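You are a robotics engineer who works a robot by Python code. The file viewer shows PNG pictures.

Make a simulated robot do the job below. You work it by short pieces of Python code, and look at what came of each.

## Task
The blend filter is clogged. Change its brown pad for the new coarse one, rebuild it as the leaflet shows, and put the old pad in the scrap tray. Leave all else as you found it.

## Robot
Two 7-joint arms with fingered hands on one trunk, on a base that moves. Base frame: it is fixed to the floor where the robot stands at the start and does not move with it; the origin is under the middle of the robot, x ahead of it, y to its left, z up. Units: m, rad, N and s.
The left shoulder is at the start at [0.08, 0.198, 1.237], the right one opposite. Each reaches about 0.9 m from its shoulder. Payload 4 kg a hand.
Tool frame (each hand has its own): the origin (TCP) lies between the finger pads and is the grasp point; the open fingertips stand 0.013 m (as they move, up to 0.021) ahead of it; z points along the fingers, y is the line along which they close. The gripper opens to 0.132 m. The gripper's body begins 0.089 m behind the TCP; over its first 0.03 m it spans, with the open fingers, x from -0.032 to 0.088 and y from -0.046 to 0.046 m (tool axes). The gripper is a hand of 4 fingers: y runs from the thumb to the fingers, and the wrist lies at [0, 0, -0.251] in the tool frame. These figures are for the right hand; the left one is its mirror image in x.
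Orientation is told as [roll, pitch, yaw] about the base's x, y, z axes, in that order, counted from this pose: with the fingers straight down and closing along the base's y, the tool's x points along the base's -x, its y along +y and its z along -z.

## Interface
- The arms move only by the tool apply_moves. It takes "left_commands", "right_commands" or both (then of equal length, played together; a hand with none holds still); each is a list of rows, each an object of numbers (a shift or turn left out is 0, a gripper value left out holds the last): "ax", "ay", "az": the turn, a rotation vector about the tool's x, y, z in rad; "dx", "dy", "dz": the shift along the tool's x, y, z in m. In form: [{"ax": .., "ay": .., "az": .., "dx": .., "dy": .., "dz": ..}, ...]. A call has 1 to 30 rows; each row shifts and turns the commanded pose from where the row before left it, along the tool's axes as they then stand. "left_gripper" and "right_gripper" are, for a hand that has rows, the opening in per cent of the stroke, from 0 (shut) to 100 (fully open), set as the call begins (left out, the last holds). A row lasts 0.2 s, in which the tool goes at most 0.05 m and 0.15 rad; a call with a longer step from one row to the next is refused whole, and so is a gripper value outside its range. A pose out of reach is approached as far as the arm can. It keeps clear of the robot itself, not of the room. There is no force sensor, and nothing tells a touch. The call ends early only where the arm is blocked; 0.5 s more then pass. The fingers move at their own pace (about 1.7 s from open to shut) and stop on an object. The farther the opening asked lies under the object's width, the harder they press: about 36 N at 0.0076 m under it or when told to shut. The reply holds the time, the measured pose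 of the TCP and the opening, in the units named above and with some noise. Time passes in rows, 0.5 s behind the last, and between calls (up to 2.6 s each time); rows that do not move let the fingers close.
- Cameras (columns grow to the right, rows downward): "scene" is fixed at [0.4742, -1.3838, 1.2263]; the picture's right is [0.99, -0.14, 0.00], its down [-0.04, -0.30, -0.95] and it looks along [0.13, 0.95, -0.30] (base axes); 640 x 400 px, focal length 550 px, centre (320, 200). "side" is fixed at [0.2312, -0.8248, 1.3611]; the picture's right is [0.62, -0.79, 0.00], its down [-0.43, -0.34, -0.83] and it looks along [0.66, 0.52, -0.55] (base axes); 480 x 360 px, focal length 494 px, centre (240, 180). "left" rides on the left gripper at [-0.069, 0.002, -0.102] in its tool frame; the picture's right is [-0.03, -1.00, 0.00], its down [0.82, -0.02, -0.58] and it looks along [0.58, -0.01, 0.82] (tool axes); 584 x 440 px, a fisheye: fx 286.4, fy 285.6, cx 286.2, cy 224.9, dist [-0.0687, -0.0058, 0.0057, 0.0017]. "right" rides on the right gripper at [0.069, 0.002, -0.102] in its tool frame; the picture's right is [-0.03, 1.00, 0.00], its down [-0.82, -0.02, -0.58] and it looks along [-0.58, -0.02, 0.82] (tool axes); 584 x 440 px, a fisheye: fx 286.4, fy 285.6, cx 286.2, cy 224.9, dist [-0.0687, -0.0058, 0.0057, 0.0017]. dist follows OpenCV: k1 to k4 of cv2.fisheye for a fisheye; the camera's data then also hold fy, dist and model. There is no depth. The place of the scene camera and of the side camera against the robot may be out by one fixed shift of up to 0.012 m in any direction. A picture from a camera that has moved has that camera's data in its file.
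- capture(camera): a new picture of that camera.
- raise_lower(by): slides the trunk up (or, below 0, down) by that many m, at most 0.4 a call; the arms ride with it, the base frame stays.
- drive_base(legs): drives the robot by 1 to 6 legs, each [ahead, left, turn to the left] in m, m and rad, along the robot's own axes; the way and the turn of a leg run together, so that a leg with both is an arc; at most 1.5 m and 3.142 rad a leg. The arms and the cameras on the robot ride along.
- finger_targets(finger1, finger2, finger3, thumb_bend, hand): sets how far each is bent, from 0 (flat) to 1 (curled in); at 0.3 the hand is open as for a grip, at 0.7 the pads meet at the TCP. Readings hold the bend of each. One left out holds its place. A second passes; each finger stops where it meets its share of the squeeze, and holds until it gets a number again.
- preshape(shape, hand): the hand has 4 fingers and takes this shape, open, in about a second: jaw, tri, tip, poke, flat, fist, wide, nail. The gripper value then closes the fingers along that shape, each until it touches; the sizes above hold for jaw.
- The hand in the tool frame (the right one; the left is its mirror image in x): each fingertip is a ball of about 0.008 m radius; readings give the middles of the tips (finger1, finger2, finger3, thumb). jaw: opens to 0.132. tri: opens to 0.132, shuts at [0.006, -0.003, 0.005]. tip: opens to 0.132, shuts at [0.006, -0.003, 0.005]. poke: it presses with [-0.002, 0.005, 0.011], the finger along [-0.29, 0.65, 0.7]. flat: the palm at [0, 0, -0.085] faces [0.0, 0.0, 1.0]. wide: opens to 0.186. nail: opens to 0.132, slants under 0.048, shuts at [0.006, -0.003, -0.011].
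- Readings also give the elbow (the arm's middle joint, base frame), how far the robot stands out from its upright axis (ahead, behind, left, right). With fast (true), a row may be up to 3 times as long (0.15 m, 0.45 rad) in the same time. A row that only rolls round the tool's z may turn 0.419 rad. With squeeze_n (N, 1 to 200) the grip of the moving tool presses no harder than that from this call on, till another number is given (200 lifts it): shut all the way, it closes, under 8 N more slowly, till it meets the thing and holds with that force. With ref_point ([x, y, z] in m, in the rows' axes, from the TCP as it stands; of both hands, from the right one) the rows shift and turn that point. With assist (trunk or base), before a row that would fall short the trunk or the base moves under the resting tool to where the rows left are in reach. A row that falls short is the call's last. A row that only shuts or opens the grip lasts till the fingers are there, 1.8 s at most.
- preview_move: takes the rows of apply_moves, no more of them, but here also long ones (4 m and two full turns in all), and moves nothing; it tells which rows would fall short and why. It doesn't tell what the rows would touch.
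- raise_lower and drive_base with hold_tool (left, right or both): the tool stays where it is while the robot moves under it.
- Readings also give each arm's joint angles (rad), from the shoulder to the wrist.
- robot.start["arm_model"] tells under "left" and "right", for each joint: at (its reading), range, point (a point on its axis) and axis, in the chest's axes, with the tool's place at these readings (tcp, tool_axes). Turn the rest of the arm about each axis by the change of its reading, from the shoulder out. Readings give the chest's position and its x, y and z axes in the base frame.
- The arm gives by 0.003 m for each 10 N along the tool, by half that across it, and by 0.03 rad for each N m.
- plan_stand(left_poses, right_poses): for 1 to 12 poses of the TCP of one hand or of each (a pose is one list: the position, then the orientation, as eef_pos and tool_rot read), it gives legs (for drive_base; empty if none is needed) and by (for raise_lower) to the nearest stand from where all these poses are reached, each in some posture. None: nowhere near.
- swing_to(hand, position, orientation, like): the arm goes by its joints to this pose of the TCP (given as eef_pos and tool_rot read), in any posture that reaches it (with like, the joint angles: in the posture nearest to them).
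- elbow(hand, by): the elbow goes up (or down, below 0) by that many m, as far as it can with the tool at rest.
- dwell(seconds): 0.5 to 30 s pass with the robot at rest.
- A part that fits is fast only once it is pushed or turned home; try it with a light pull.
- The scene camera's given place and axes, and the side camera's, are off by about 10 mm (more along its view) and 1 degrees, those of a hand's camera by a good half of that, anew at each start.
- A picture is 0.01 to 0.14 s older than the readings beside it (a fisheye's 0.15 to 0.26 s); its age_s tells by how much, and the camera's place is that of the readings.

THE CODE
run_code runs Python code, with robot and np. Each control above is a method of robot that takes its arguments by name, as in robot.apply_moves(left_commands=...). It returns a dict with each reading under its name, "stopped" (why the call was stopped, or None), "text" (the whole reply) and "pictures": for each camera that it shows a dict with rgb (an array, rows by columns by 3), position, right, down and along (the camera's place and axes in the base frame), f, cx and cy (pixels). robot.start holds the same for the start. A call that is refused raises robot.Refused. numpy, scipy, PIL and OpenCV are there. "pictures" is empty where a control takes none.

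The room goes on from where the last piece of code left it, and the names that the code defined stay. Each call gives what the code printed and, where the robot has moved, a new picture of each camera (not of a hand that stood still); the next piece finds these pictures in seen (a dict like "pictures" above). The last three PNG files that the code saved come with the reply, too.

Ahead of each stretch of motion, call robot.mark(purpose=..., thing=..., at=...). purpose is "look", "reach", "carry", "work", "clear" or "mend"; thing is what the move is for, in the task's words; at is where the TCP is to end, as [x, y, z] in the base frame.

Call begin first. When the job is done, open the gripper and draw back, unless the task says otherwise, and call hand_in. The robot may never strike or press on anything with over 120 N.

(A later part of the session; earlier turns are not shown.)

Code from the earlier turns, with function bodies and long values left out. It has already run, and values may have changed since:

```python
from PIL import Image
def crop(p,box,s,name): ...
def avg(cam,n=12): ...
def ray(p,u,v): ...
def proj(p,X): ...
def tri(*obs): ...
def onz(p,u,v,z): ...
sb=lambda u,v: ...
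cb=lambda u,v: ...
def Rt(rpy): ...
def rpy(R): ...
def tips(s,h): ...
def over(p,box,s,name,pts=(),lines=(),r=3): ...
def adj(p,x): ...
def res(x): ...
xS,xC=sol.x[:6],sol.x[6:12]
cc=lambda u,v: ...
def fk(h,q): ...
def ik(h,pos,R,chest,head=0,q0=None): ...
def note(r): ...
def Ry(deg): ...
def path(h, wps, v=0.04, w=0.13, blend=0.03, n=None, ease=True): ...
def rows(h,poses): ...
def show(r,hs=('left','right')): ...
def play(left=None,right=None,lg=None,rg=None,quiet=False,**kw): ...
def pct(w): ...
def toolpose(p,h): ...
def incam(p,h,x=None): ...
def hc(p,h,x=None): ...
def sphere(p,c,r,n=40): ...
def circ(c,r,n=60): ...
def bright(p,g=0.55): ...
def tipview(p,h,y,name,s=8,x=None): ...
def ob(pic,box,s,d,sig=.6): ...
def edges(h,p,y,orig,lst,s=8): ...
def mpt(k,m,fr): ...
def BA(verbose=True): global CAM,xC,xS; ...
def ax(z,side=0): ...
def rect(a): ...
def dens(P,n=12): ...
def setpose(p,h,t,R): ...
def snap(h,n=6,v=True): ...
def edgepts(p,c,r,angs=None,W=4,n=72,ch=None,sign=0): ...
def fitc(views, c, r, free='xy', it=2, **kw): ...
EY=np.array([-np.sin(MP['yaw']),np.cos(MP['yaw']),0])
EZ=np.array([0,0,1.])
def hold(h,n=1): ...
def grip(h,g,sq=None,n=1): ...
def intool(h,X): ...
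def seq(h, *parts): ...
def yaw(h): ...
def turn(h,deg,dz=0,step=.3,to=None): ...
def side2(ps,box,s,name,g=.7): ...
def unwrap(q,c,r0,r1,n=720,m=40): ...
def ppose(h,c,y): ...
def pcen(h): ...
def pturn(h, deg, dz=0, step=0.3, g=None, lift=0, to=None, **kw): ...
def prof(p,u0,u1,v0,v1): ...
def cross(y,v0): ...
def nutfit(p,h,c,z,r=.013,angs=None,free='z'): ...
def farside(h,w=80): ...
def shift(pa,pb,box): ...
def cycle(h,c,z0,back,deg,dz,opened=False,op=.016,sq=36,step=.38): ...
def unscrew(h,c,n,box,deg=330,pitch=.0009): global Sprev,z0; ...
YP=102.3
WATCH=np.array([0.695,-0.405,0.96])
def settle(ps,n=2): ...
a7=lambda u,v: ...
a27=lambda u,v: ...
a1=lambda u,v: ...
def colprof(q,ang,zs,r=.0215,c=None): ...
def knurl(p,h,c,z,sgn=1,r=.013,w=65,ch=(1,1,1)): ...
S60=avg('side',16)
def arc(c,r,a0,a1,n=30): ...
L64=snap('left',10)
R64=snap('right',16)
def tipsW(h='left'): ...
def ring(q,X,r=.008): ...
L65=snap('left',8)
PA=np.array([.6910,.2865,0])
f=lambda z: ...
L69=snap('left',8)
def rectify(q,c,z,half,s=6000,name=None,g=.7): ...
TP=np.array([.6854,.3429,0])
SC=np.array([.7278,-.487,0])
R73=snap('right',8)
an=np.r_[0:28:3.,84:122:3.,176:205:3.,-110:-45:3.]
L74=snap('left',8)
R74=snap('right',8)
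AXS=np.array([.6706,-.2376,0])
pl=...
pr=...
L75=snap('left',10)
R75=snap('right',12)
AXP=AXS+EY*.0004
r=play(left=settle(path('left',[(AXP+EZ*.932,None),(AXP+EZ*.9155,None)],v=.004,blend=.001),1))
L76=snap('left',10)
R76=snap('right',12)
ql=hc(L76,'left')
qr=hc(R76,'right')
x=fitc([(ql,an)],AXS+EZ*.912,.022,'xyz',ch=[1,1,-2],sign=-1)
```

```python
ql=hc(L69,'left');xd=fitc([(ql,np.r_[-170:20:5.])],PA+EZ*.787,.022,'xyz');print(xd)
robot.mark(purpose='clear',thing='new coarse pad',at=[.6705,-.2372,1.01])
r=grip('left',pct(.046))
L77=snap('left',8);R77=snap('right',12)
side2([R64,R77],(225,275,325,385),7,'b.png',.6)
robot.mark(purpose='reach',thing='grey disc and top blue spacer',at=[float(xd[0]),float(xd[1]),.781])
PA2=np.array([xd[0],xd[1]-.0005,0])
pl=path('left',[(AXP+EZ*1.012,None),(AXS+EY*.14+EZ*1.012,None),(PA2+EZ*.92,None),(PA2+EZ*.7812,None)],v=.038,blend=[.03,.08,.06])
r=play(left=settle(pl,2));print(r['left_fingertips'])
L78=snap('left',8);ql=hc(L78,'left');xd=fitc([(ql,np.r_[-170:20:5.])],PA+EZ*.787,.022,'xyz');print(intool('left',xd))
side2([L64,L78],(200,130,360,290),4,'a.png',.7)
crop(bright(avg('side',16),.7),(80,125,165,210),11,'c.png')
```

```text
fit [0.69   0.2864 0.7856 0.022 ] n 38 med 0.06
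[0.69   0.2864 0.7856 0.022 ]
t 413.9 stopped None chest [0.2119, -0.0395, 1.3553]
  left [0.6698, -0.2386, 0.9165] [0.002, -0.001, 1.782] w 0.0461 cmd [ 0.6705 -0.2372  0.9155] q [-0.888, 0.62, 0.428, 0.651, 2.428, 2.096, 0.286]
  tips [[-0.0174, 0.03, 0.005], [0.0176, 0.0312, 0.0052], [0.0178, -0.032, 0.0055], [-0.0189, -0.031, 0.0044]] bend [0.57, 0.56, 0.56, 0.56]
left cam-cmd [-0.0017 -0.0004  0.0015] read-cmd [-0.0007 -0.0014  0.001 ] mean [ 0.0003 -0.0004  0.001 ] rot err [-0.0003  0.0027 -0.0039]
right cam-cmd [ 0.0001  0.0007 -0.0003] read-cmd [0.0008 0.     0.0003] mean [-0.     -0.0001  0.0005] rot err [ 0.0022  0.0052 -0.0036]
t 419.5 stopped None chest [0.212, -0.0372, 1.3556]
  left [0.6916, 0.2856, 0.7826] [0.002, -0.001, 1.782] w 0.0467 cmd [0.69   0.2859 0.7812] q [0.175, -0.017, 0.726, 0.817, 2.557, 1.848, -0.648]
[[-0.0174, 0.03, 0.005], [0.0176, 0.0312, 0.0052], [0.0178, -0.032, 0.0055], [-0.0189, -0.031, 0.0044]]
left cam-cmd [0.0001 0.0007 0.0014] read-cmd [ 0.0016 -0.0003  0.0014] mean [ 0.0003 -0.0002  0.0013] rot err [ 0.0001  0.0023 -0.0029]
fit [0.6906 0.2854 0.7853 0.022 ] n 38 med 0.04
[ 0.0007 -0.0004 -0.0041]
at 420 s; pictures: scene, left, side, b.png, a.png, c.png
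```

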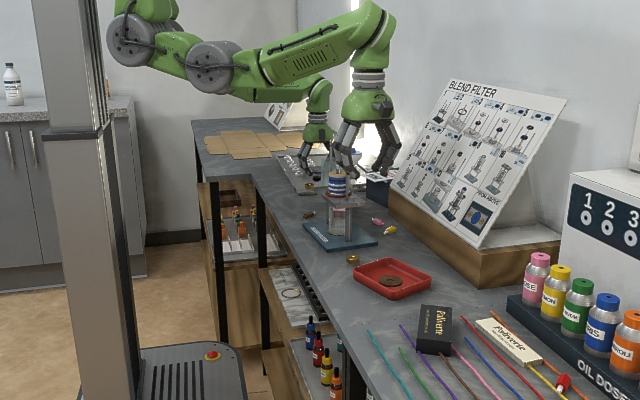

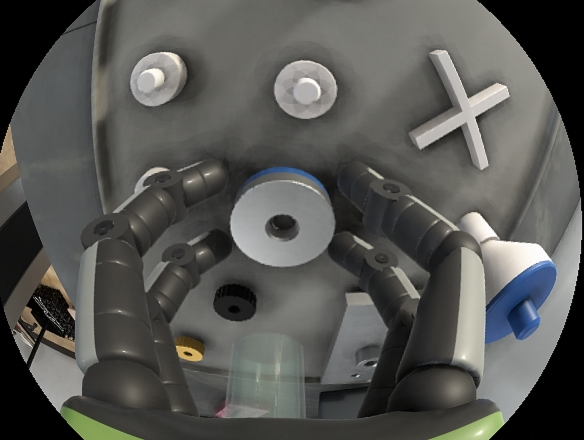

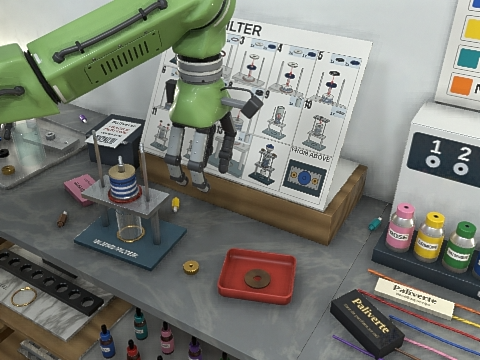

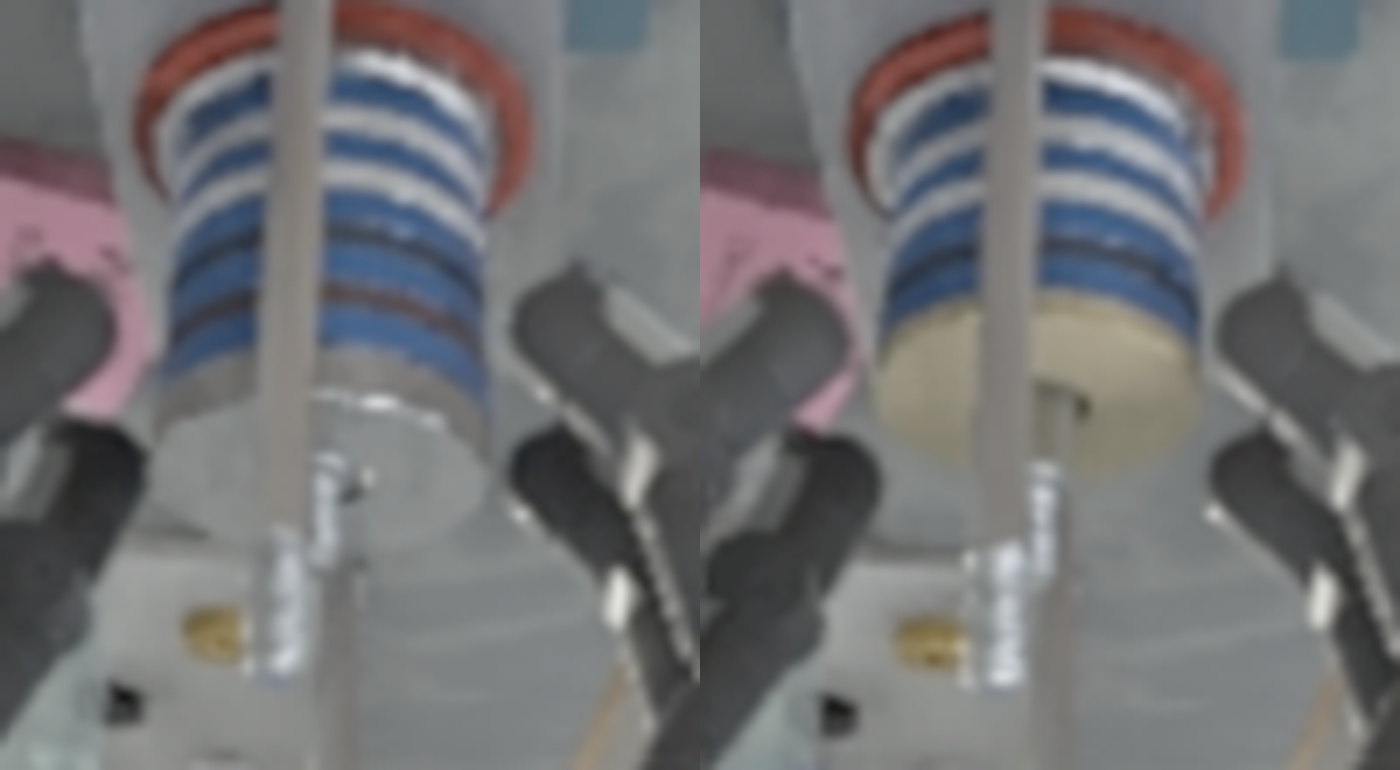

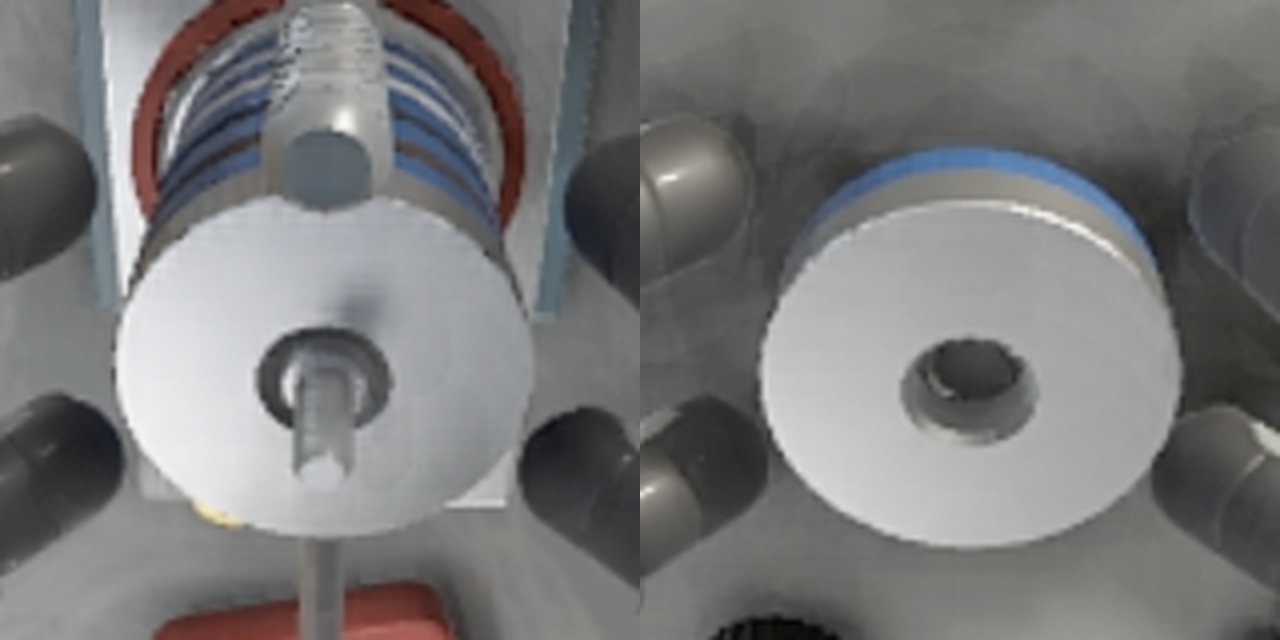

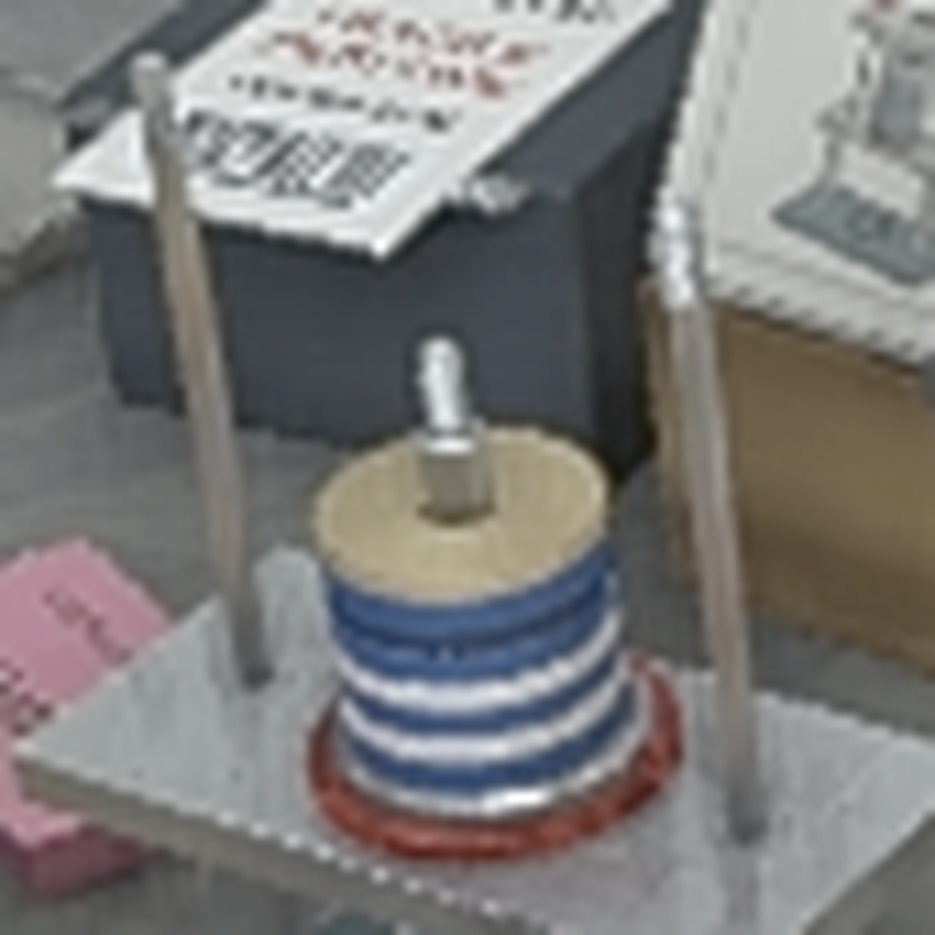

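```python
r=grip('left',0,8)
L79=snap('left',8);ql=hc(L79,'left');an2=np.r_[-140:-10:5.,75:130:5.];xd=fitc([(ql,an2)],PA+EZ*.786,.022,'xyz');print(intool('left',xd))
robot.mark(purpose='carry',thing='grey disc and top blue spacer',at=[.6707,-.2374,.9205])
AXP=np.array([.6709,-.2372,0])
pl=seq('left',([(PA2+EZ*.796,None)],dict(v=.0075,ease=False)),
 ([(PA2+EZ*.92,None),(AXP+EY*.14+EZ*1.012,None),(AXP+EZ*1.012,None),(AXP+EZ*.955,None)],dict(v=.038,blend=[.06,.08,.02])),
 ([(AXP+EZ*.935,None)],dict(v=.01,ease=False)))
r=play(left=settle(pl,2));print(r['left_fingertips'])
L80=snap('left',10);R80=snap('right',12);ql=hc(L80,'left');qr=hc(R80,'right')
x=fitc([(ql,an2)],AXS+EZ*.939,.022,'xyz');print(intool('left',x))
over(bright(ql,.8),(225,150,335,275),8,'a.png',lines=[circ(x[:3],.022),circ(x[:3],.0068),circ(AXP+EZ*.935,.002),circ(AXP+EZ*.920,.006)])
over(bright(qr,.6),(215,275,325,385),8,'b.png')
```

```text
t 420.8 stopped None chest [0.2121, -0.0372, 1.3555]
  left [0.6917, 0.2856, 0.7827] [0.002, -0.001, 1.782] w 0.0276 cmd [0.69   0.2859 0.7812] q [0.175, -0.017, 0.728, 0.817, 2.557, 1.848, -0.648]
  tips [[-0.0182, 0.0204, 0.0052], [0.0174, 0.0202, 0.0049], [0.0181, -0.0209, 0.0056], [-0.0182, -0.0224, 0.0053]] bend [0.62, 0.63, 0.63, 0.61]
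left cam-cmd [0.0002 0.0006 0.0015] read-cmd [ 0.0017 -0.0003  0.0015] mean [ 0.0004 -0.0001  0.0012] rot err [-0.      0.0024 -0.0029]
fit [0.6903 0.2869 0.7864 0.022 ] n 37 med 0.06
[-0.0009 -0.0004 -0.0052]
t 426.9 stopped None chest [0.2119, -0.0391, 1.3563]
  left [0.6696, -0.2378, 0.9362] [0.002, -0.001, 1.782] w 0.0265 cmd [ 0.6709 -0.2372  0.935 ] q [-0.888, 0.639, 0.363, 0.775, 2.353, 2.22, 0.211]
[[-0.0182, 0.0197, 0.0037], [0.0181, 0.0186, 0.0049], [0.0171, -0.0188, 0.0044], [-0.0187, -0.0214, 0.0054]]
left cam-cmd [-0.0022  0.0005  0.002 ] read-cmd [-0.0013 -0.0006  0.0012] mean [ 0.0001 -0.0001  0.0012] rot err [-0.0008  0.0028 -0.0041]
right cam-cmd [-0.0013 -0.0011  0.0007] read-cmd [-0.001  -0.0006  0.0003] mean [-0.0001 -0.0001  0.0004] rot err [ 0.0021  0.0046 -0.0033]
fit [ 0.6707 -0.2365  0.9412  0.022 ] n 37 med 0.1
[-0.0007  0.0001 -0.0062]
at 427 s; pictures: scene, left, side, a.png, b.png
```

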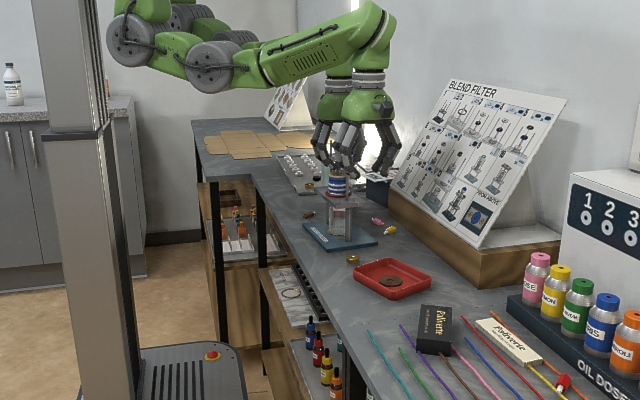

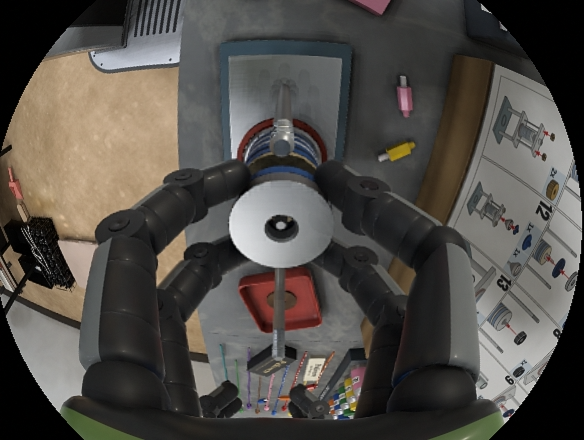

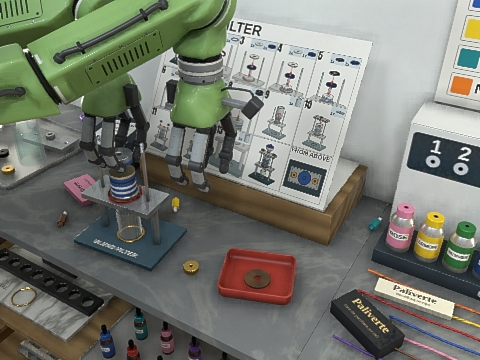

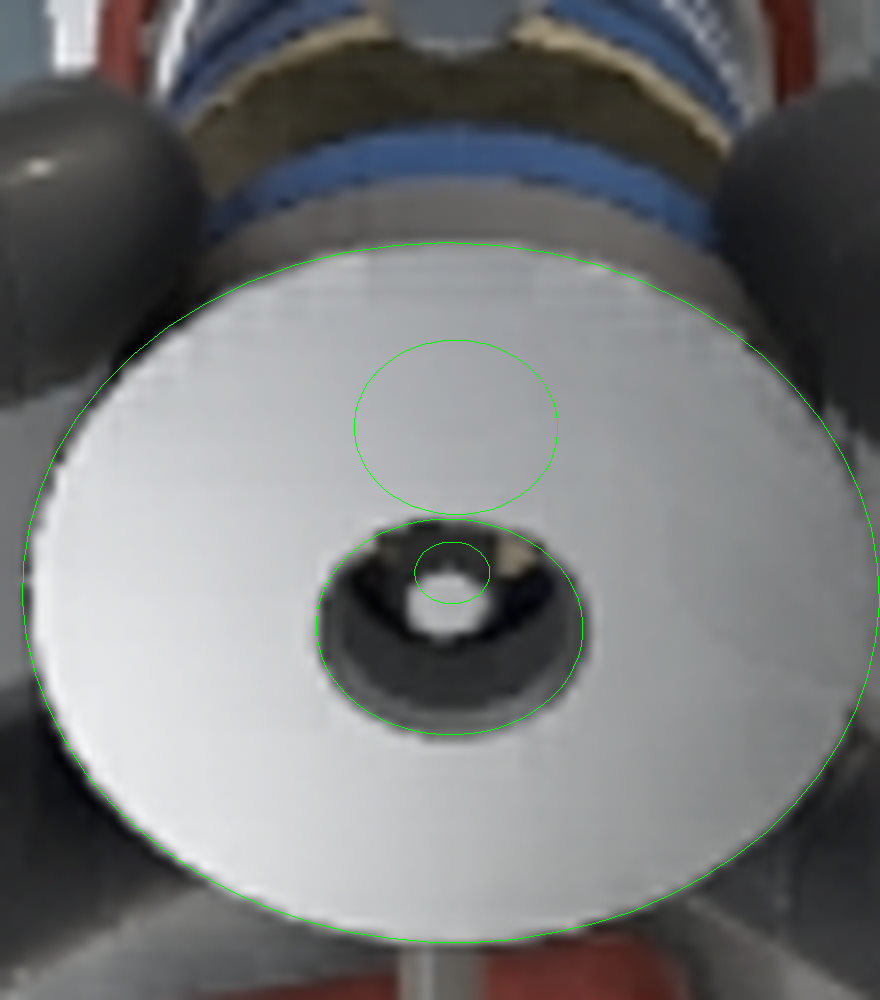

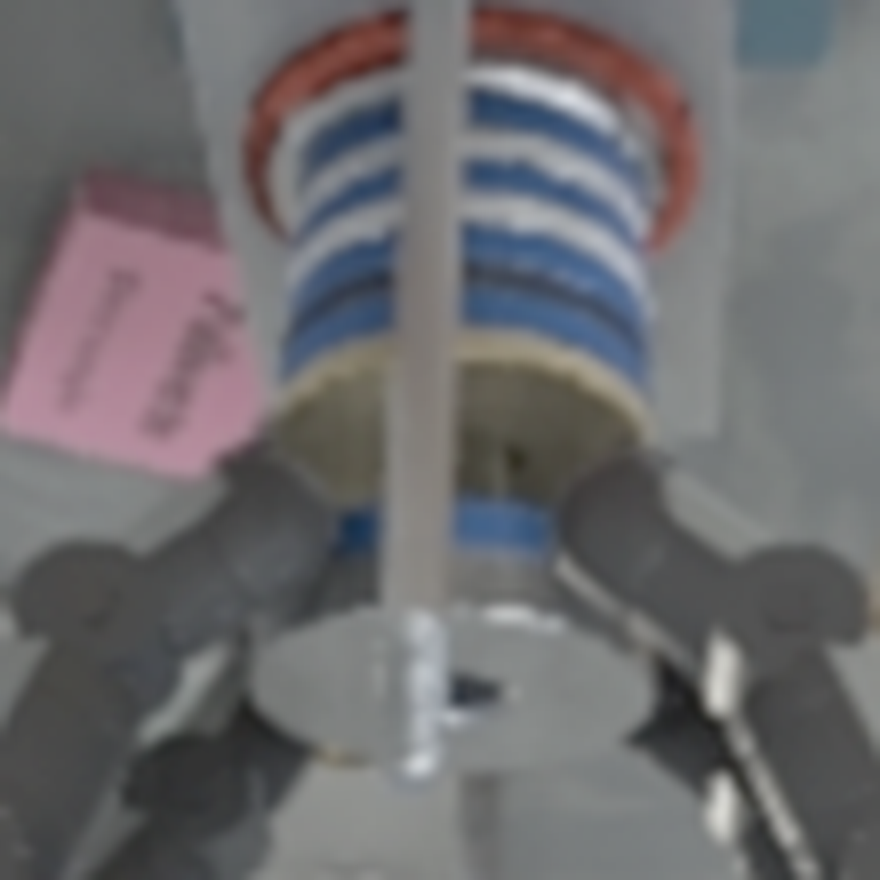

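```python
qs=adj(avg('side',24),xS)
# tan pad top rim (concentric with the post within 1 mm) and disc top rim in three views
def show3(P,Dk):
    over(bright(qs,.7),(90,135,155,200),14,'c.png',lines=[circ(P[2],.022),circ(Dk[2],.022)])
    over(bright(qr,.6),(230,300,310,380),11,'b.png',lines=[circ(P[1],.022),circ(Dk[1],.022)])
pL=fitc([(ql,np.r_[65:90:3.,115:140:3.])],AXP+EZ*.909,.022,'xy',ch=[1,1,0],sign=1,W=2)
pR=fitc([(qr,np.r_[-150:-95:4.,-65:-5:4.])],AXP+EZ*.905,.022,'xy',ch=[1,1,-2],sign=-1,W=3)
dR=fitc([(qr,np.r_[-190:-150:4.,-10:80:4.])],AXP+EZ*.940,.022,'xy',W=3)
pS=fitc([(adj(S60,xS),np.r_[-40:140:5.])],AXP+EZ*.924+np.array([-.001,.001,0]),.022,'xyz',W=2)
dS=fitc([(qs,np.r_[-70:60:5.])],pS[:3]+EZ*.0175,.022,'xy',W=2)
over(bright(qs,.7),(90,135,155,200),14,'c.png',lines=[circ(pS[:3]+EZ*.0175,.022),circ(pS[:3]+EZ*.0035,.022)])
over(bright(qr,.6),(230,300,310,380),11,'b.png',lines=[circ(pR[:3],.022),circ(dR[:3],.022)])
```

```text
fit [ 0.6704 -0.2384  0.909   0.022 ] n 18 med 0.08
fit [ 0.6696 -0.2391  0.905   0.022 ] n 29 med 0.19
fit [ 0.6697 -0.2365  0.94    0.022 ] n 33 med 0.13
fit [ 0.6642 -0.2446  0.9284  0.022 ] n 36 med 0.15
fit [ 0.665  -0.2432  0.9459  0.022 ] n 26 med 0.5
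at 427 s; pictures: c.png, b.png
```

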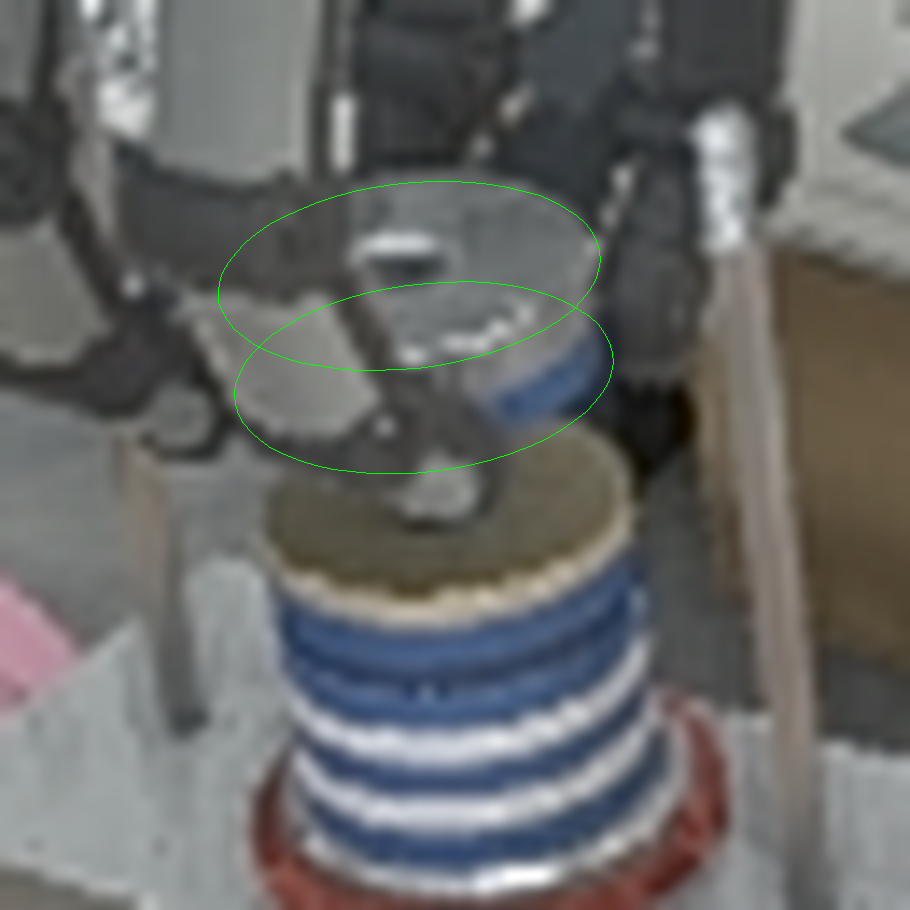

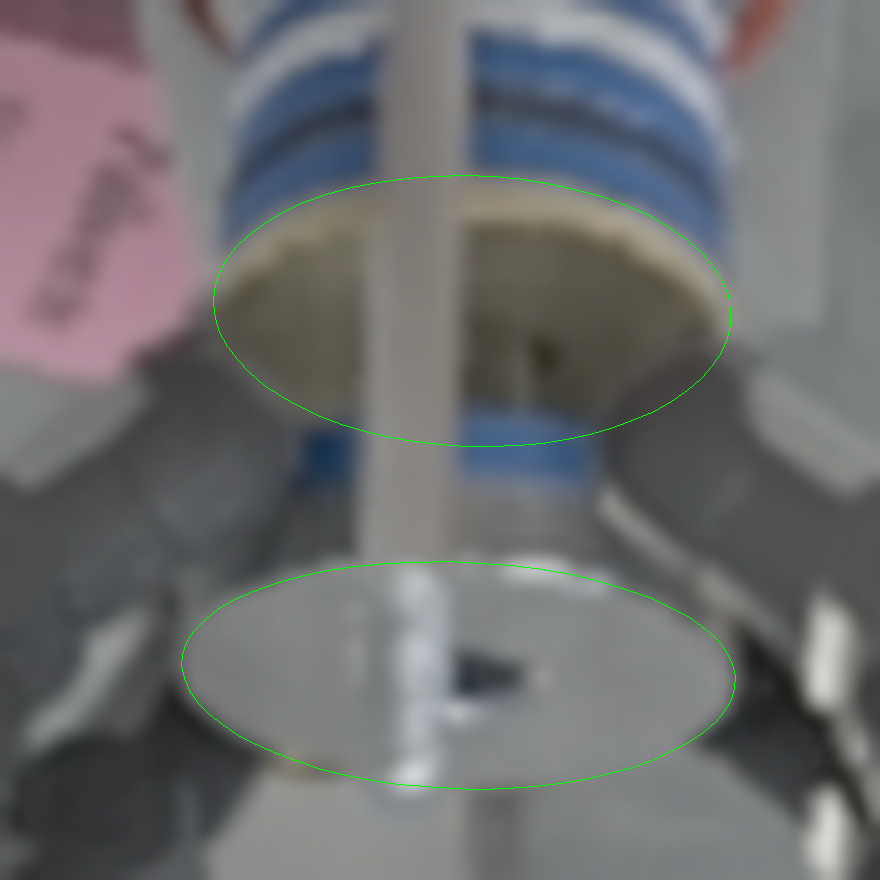

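```python
AXP=AXP-EY*.0018+np.array([-.0003,0,0]);print(AXP)
r=play(left=settle(path('left',[(AXP+EZ*.932,None),(AXP+EZ*.9195,None)],v=.0035,blend=.001),1));print(r['left_fingertips'])
L81=snap('left',10);R81=snap('right',12);ql=hc(L81,'left');qr=hc(R81,'right')
x=fitc([(ql,an2)],AXS+EZ*.925,.022,'xyz');print(intool('left',x))
side2([L65,L81],(220,150,340,280),6,'a.png',.8)
over(bright(qr,.6),(215,275,325,385),8,'b.png')
```

```text
[ 0.671 -0.239  0.   ]
t 429.0 stopped None chest [0.2119, -0.0391, 1.3563]
  left [0.6692, -0.2403, 0.9212] [0.002, -0.001, 1.782] w 0.0272 cmd [ 0.671  -0.239   0.9195] q [-0.89, 0.66, 0.318, 0.763, 2.391, 2.159, 0.251]
[[-0.0183, 0.0203, 0.0046], [0.0181, 0.0186, 0.0049], [0.0171, -0.0188, 0.0044], [-0.0189, -0.0214, 0.0045]]
left cam-cmd [-0.0017  0.0004  0.003 ] read-cmd [-0.0018 -0.0013  0.0017] mean [-0.0003 -0.0002  0.0014] rot err [ 0.0001  0.0027 -0.0043]
right cam-cmd [-0.0013 -0.0011  0.0006] read-cmd [-0.0011 -0.0006  0.0002] mean [-0.0002 -0.0002  0.0003] rot err [ 0.0021  0.0046 -0.0033]
fit [ 0.671  -0.2391  0.9247  0.022 ] n 37 med 0.1
[ 0.0002  0.     -0.0052]
at 429 s; pictures: scene, left, side, a.png, b.png
```

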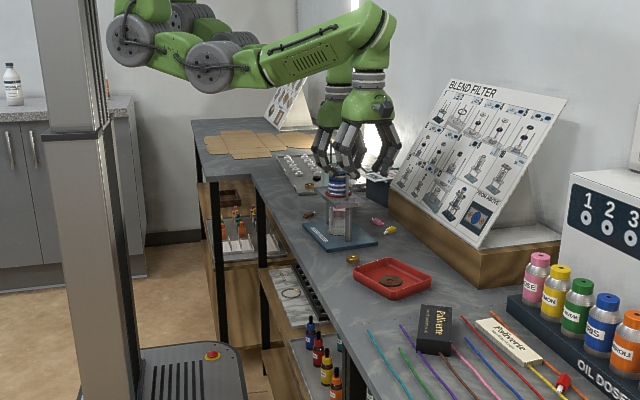

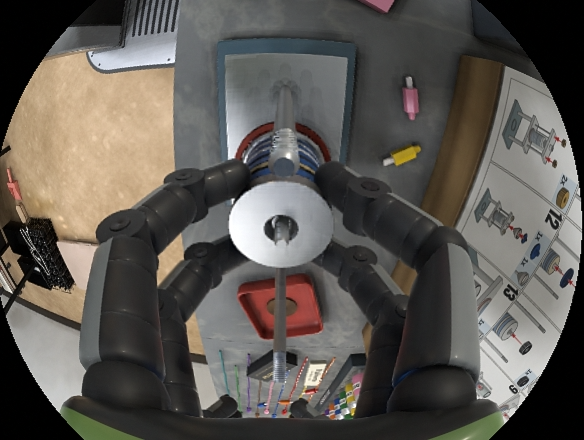

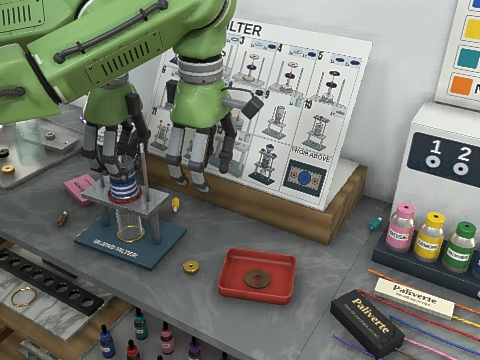

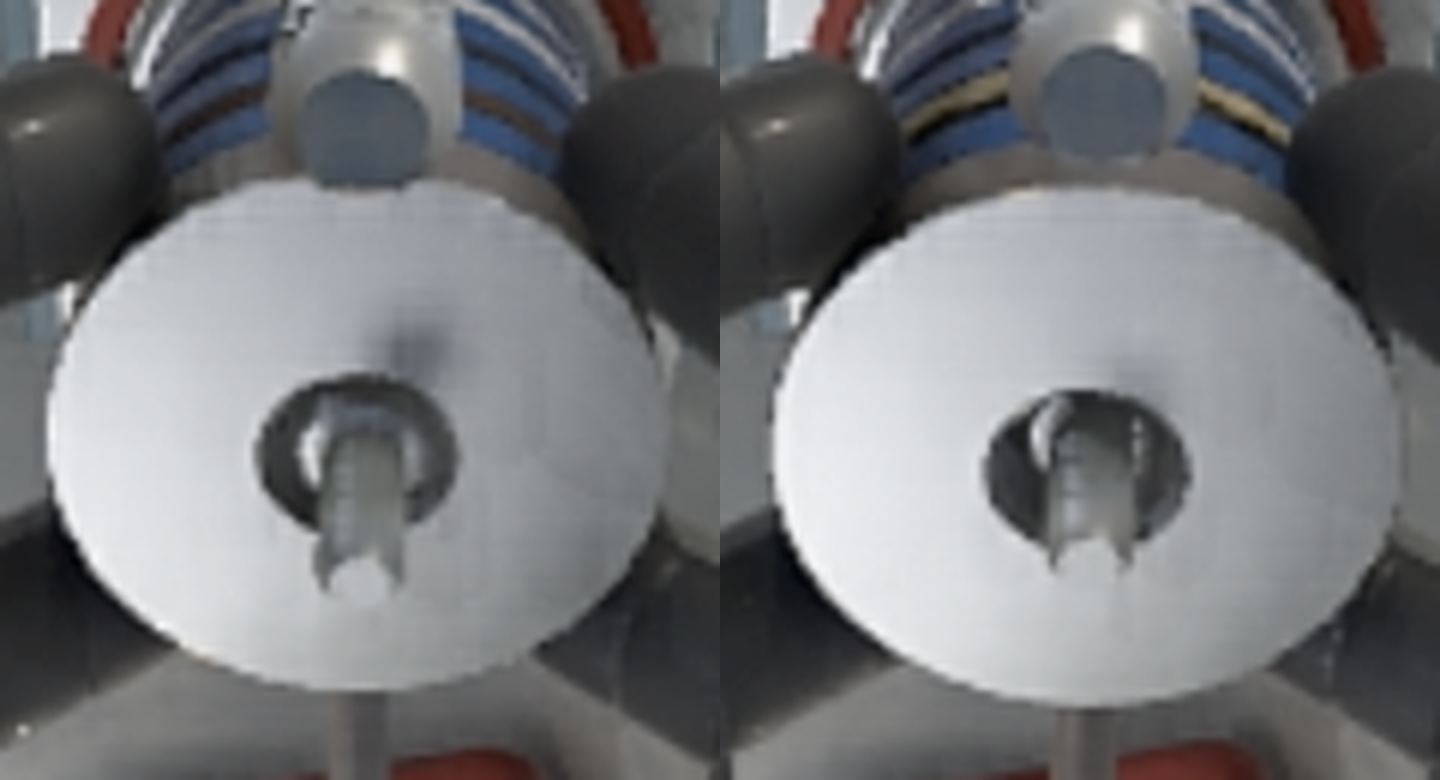

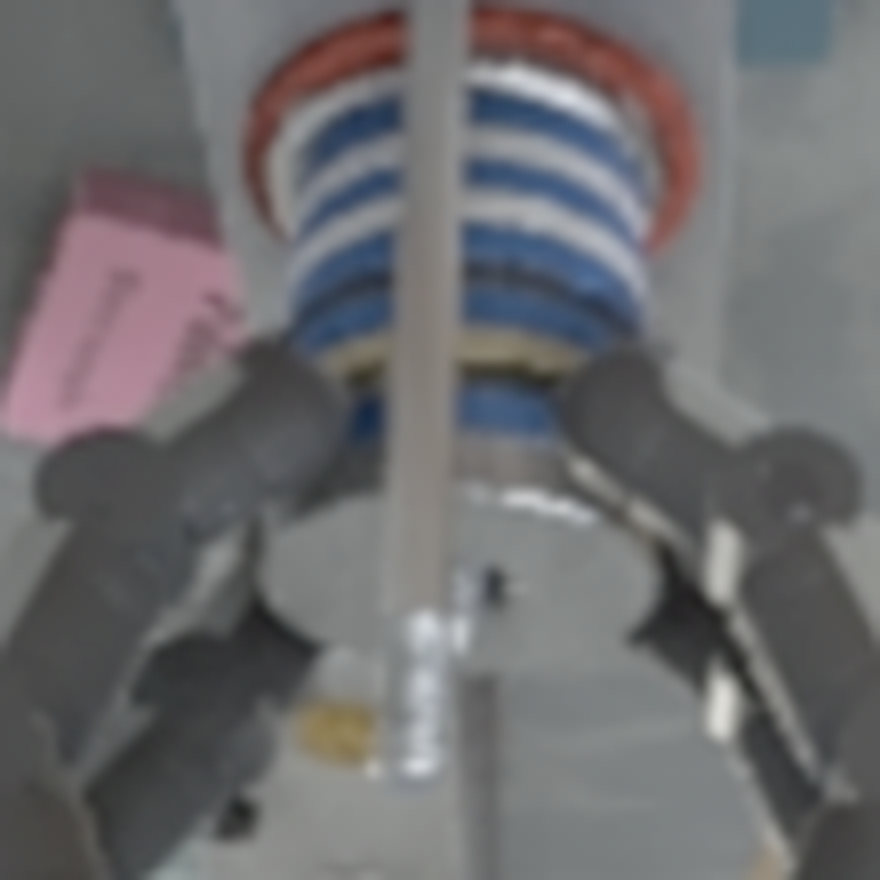

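```python
robot.mark(purpose='clear',thing='grey disc and top blue spacer',at=[.671,-.239,1.01])
r=grip('left',pct(.044))
L82=snap('left',8);R82=snap('right',12)
side2([R64,R82],(225,275,325,385),7,'b.png',.6)
side2([L64,L82],(220,150,340,280),6,'c.png',.8)
robot.mark(purpose='reach',thing='black centre nut',at=[.6774,.2141,.7797])
BN=np.array([.6774,.2141,0])
pl=path('left',[(AXP+EZ*1.012,None),(AXS+EY*.14+EZ*1.012,None),(BN+EZ*.93,None),(BN+EZ*.7797,None)],v=.038,blend=[.03,.08,.05])
r=play(left=settle(pl,2));print(r['left_fingertips'])
L83=snap('left',8);ql=hc(L83,'left');xn=fitc([(ql,np.r_[-170:20:5.])],BN+EZ*.7765,.013,'xyz');print(intool('left',xn))
over(bright(ql,.6),(190,120,370,300),5,'a.png',lines=[circ(xn[:3],.013)])
```

```text
t 430.1 stopped None chest [0.2117, -0.039, 1.3563]
  left [0.669, -0.2402, 0.9211] [0.002, -0.001, 1.782] w 0.0435 cmd [ 0.671  -0.239   0.9195] q [-0.89, 0.658, 0.316, 0.763, 2.391, 2.159, 0.251]
  tips [[-0.0176, 0.0299, 0.005], [0.0178, 0.0297, 0.0052], [0.0181, -0.0307, 0.0055], [-0.0185, -0.0298, 0.0044]] bend [0.57, 0.57, 0.56, 0.57]
left cam-cmd [-0.0019  0.0006  0.0029] read-cmd [-0.002  -0.0012  0.0016] mean [-0.0008 -0.0002  0.0016] rot err [ 0.      0.0025 -0.0044]
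right cam-cmd [-0.0014 -0.001   0.0007] read-cmd [-0.0012 -0.0006  0.0003] mean [-0.0004 -0.0004  0.0002] rot err [ 0.0021  0.0045 -0.0032]
t 435.4 stopped None chest [0.2106, -0.0385, 1.3565]
  left [0.6776, 0.2117, 0.7801] [0.002, -0.001, 1.782] w 0.0438 cmd [0.6774 0.2141 0.7797] q [0.014, -0.08, 0.639, 1.025, 2.517, 1.929, -0.525]
[[-0.0176, 0.0299, 0.005], [0.0178, 0.0297, 0.0052], [0.0181, -0.0307, 0.0055], [-0.0179, -0.0297, 0.0045]]
left cam-cmd [0.0003 0.0004 0.0008] read-cmd [ 0.0002 -0.0024  0.0004] mean [-0.0008 -0.0004  0.0015] rot err [ 0.0004  0.0025 -0.0042]
fit [0.6782 0.2143 0.7763 0.013 ] n 38 med 0.09
[ 0.     -0.0009  0.0034]
at 435 s; pictures: scene, left, side, b.png, c.png, a.png
```

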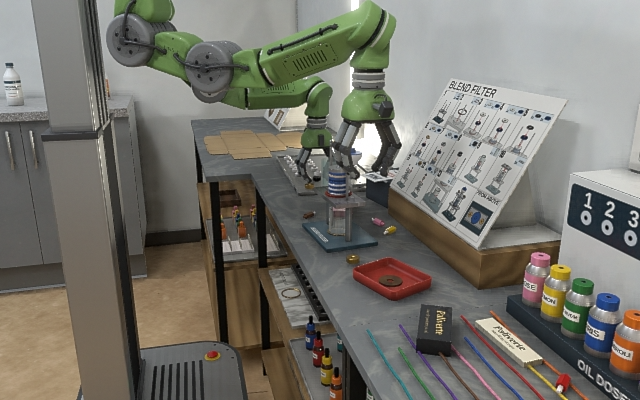

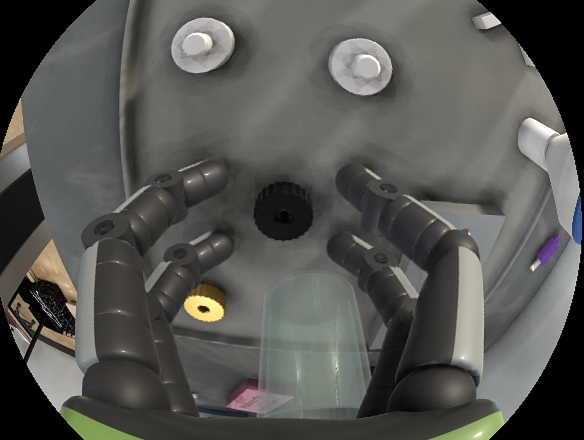

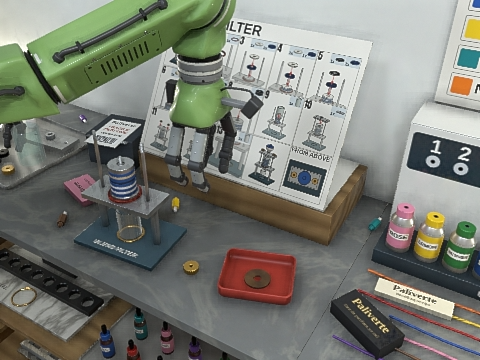

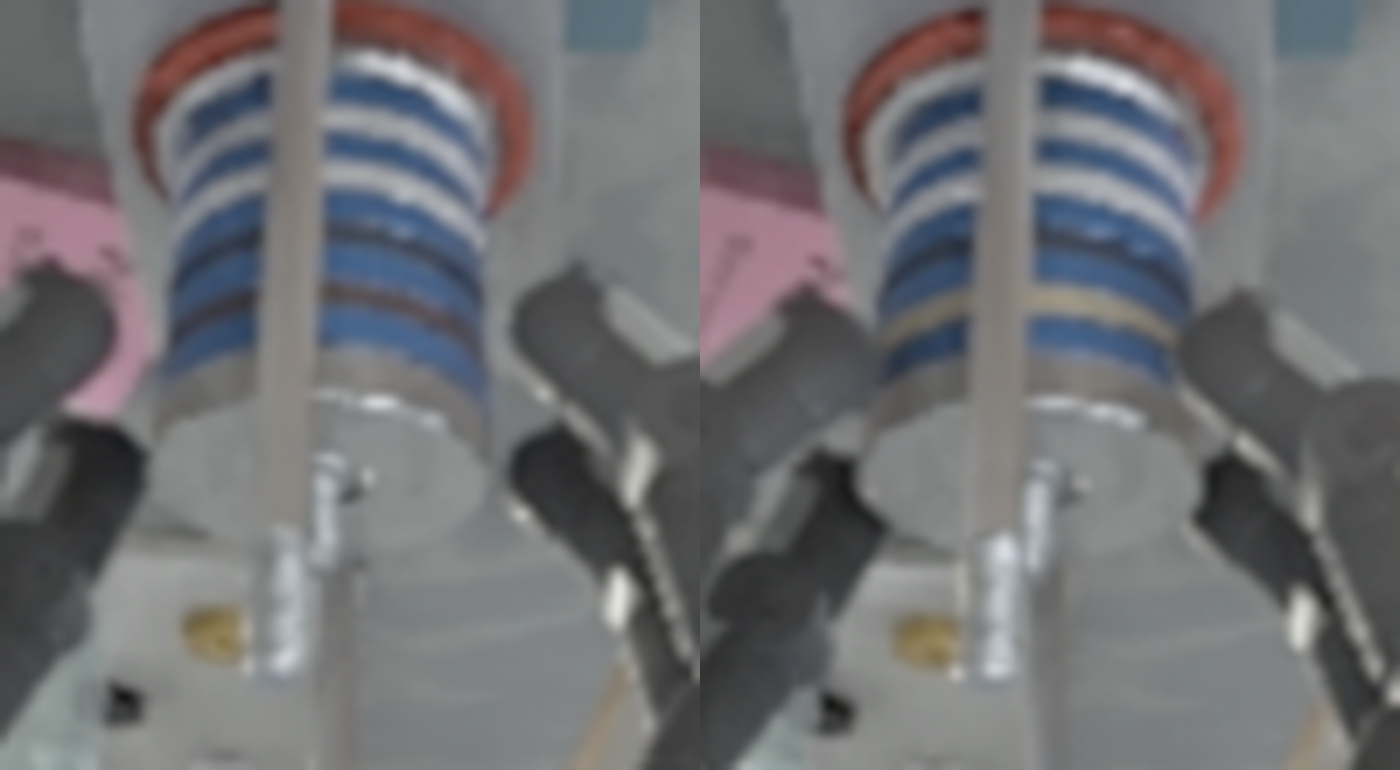

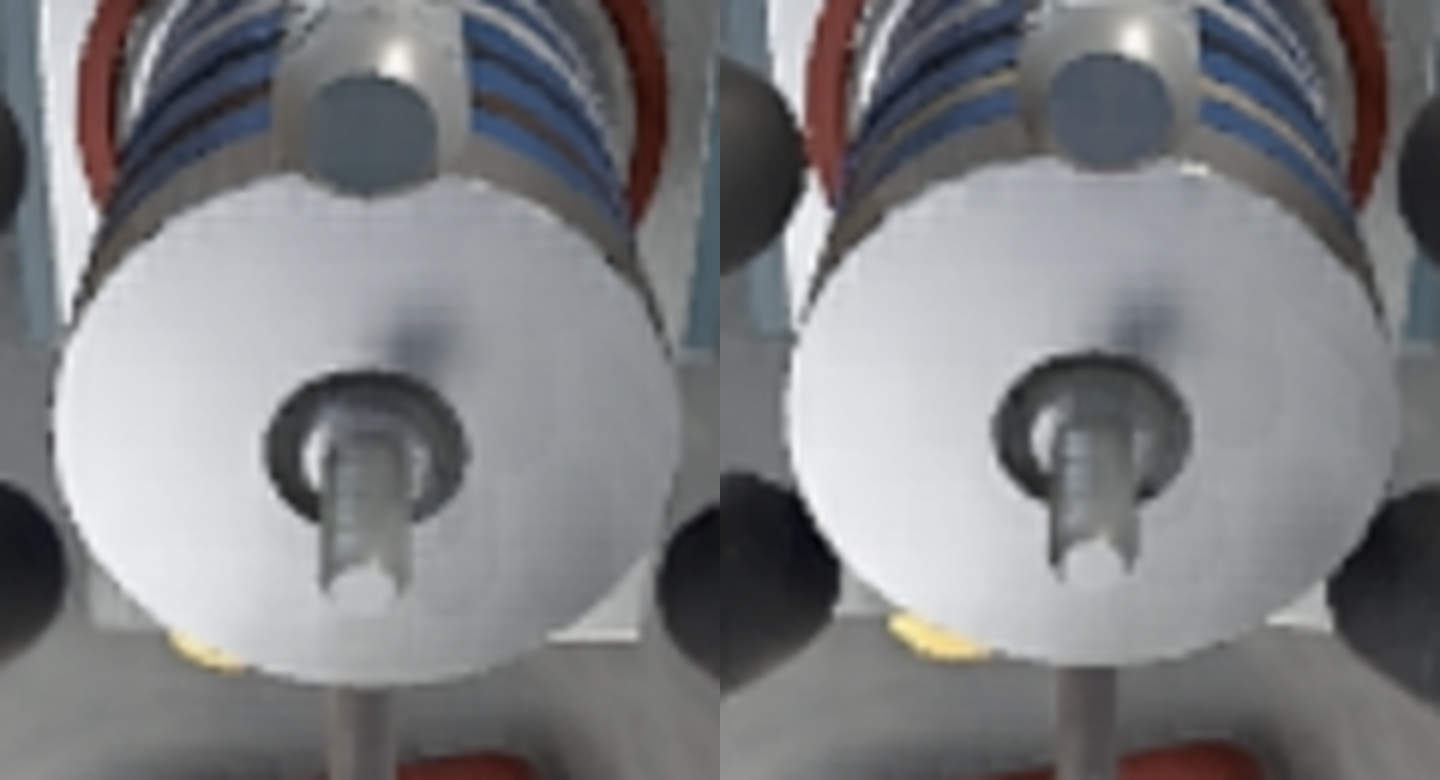

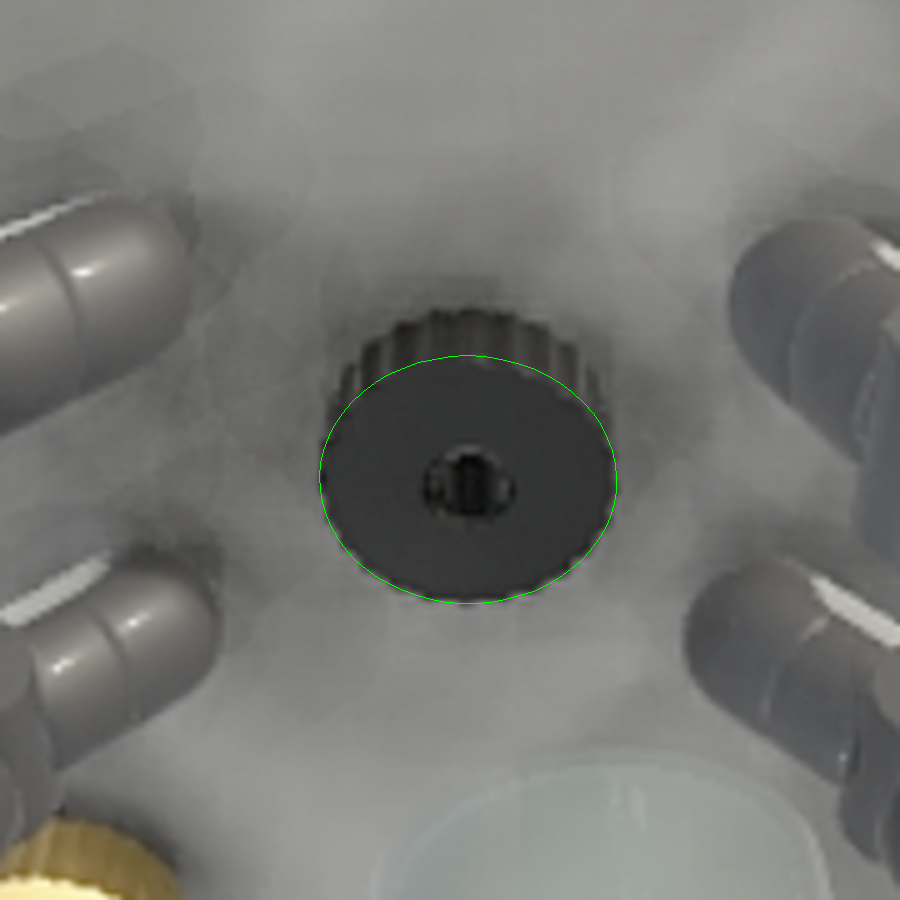

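```python
BN=np.array([.6780,.2143,0])
r=play(left=path('left',[(BN+EZ*.7788,None)],ease=False),quiet=True)
r=grip('left',0,16)
L84=snap('left',8)
robot.mark(purpose='carry',thing='black centre nut',at=[.6707,-.238,.941])
AXN=np.array([.6707,-.2380,0])
pl=seq('left',([(BN+EZ*.79,None)],dict(v=.007,ease=False)),
 ([(BN+EZ*.93,None),(AXN+EY*.14+EZ*1.012,Ry(YP+30)),(AXN+EZ*1.012,Ry(YP+42)),(AXN+EZ*.957,None)],dict(v=.038,blend=[.05,.08,.015])))
r=play(left=settle(pl,2));print(r['left_fingertips'])
L85=snap('left',10);R85=snap('right',12)
side2([L83,L84,L85],(220,150,340,280),4,'a.png',.5)
over(bright(R85,.6),(215,275,325,405),7,'b.png')
Image.fromarray(bright(L85,.7)['rgb']).resize((1168,880),Image.LANCZOS).save('c.png')
```

```text
t 437.9 stopped None chest [0.2099, -0.0373, 1.3554]
  left [0.6775, 0.2133, 0.7817] [0.004, 0.001, 1.78] w 0.0001 cmd [0.678  0.2143 0.7788] q [0.016, -0.079, 0.639, 1.023, 2.519, 1.929, -0.529]
  tips [[-0.018, 0.0092, 0.0056], [0.0184, 0.0067, 0.0052], [0.0178, -0.0064, 0.0058], [-0.0175, -0.0046, 0.006]] bend [0.69, 0.7, 0.7, 0.7]
left cam-cmd [0.0004 0.0004 0.003 ] read-cmd [-0.0005 -0.001   0.0029] mean [-0.0006 -0.0003  0.0017] rot err [-0.0025  0.0034 -0.0051]
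t 443.4 stopped None chest [0.2102, -0.0385, 1.3562]
  left [0.6689, -0.2385, 0.9584] [0.003, 0.0, 2.513] w 0.0001 cmd [ 0.6707 -0.238   0.957 ] q [-0.89, 0.737, 0.152, 0.991, 2.234, 2.398, 0.824]
[[-0.0181, 0.0069, 0.0044], [0.0176, 0.0047, 0.0046], [0.0181, -0.0053, 0.0047], [-0.0197, -0.0021, 0.0046]]
left cam-cmd [-0.0013  0.0008  0.003 ] read-cmd [-0.0018 -0.0005  0.0014] mean [-0.0006 -0.0002  0.0019] rot err [-0.0014  0.0021 -0.0068]
right cam-cmd [-0.0013 -0.0012  0.0006] read-cmd [-0.0003 -0.0012  0.0016] mean [-0.0004 -0.0004  0.0003] rot err [ 0.0032  0.0048 -0.0033]
at 443 s; pictures: scene, left, side, a.png, b.png, c.png
```

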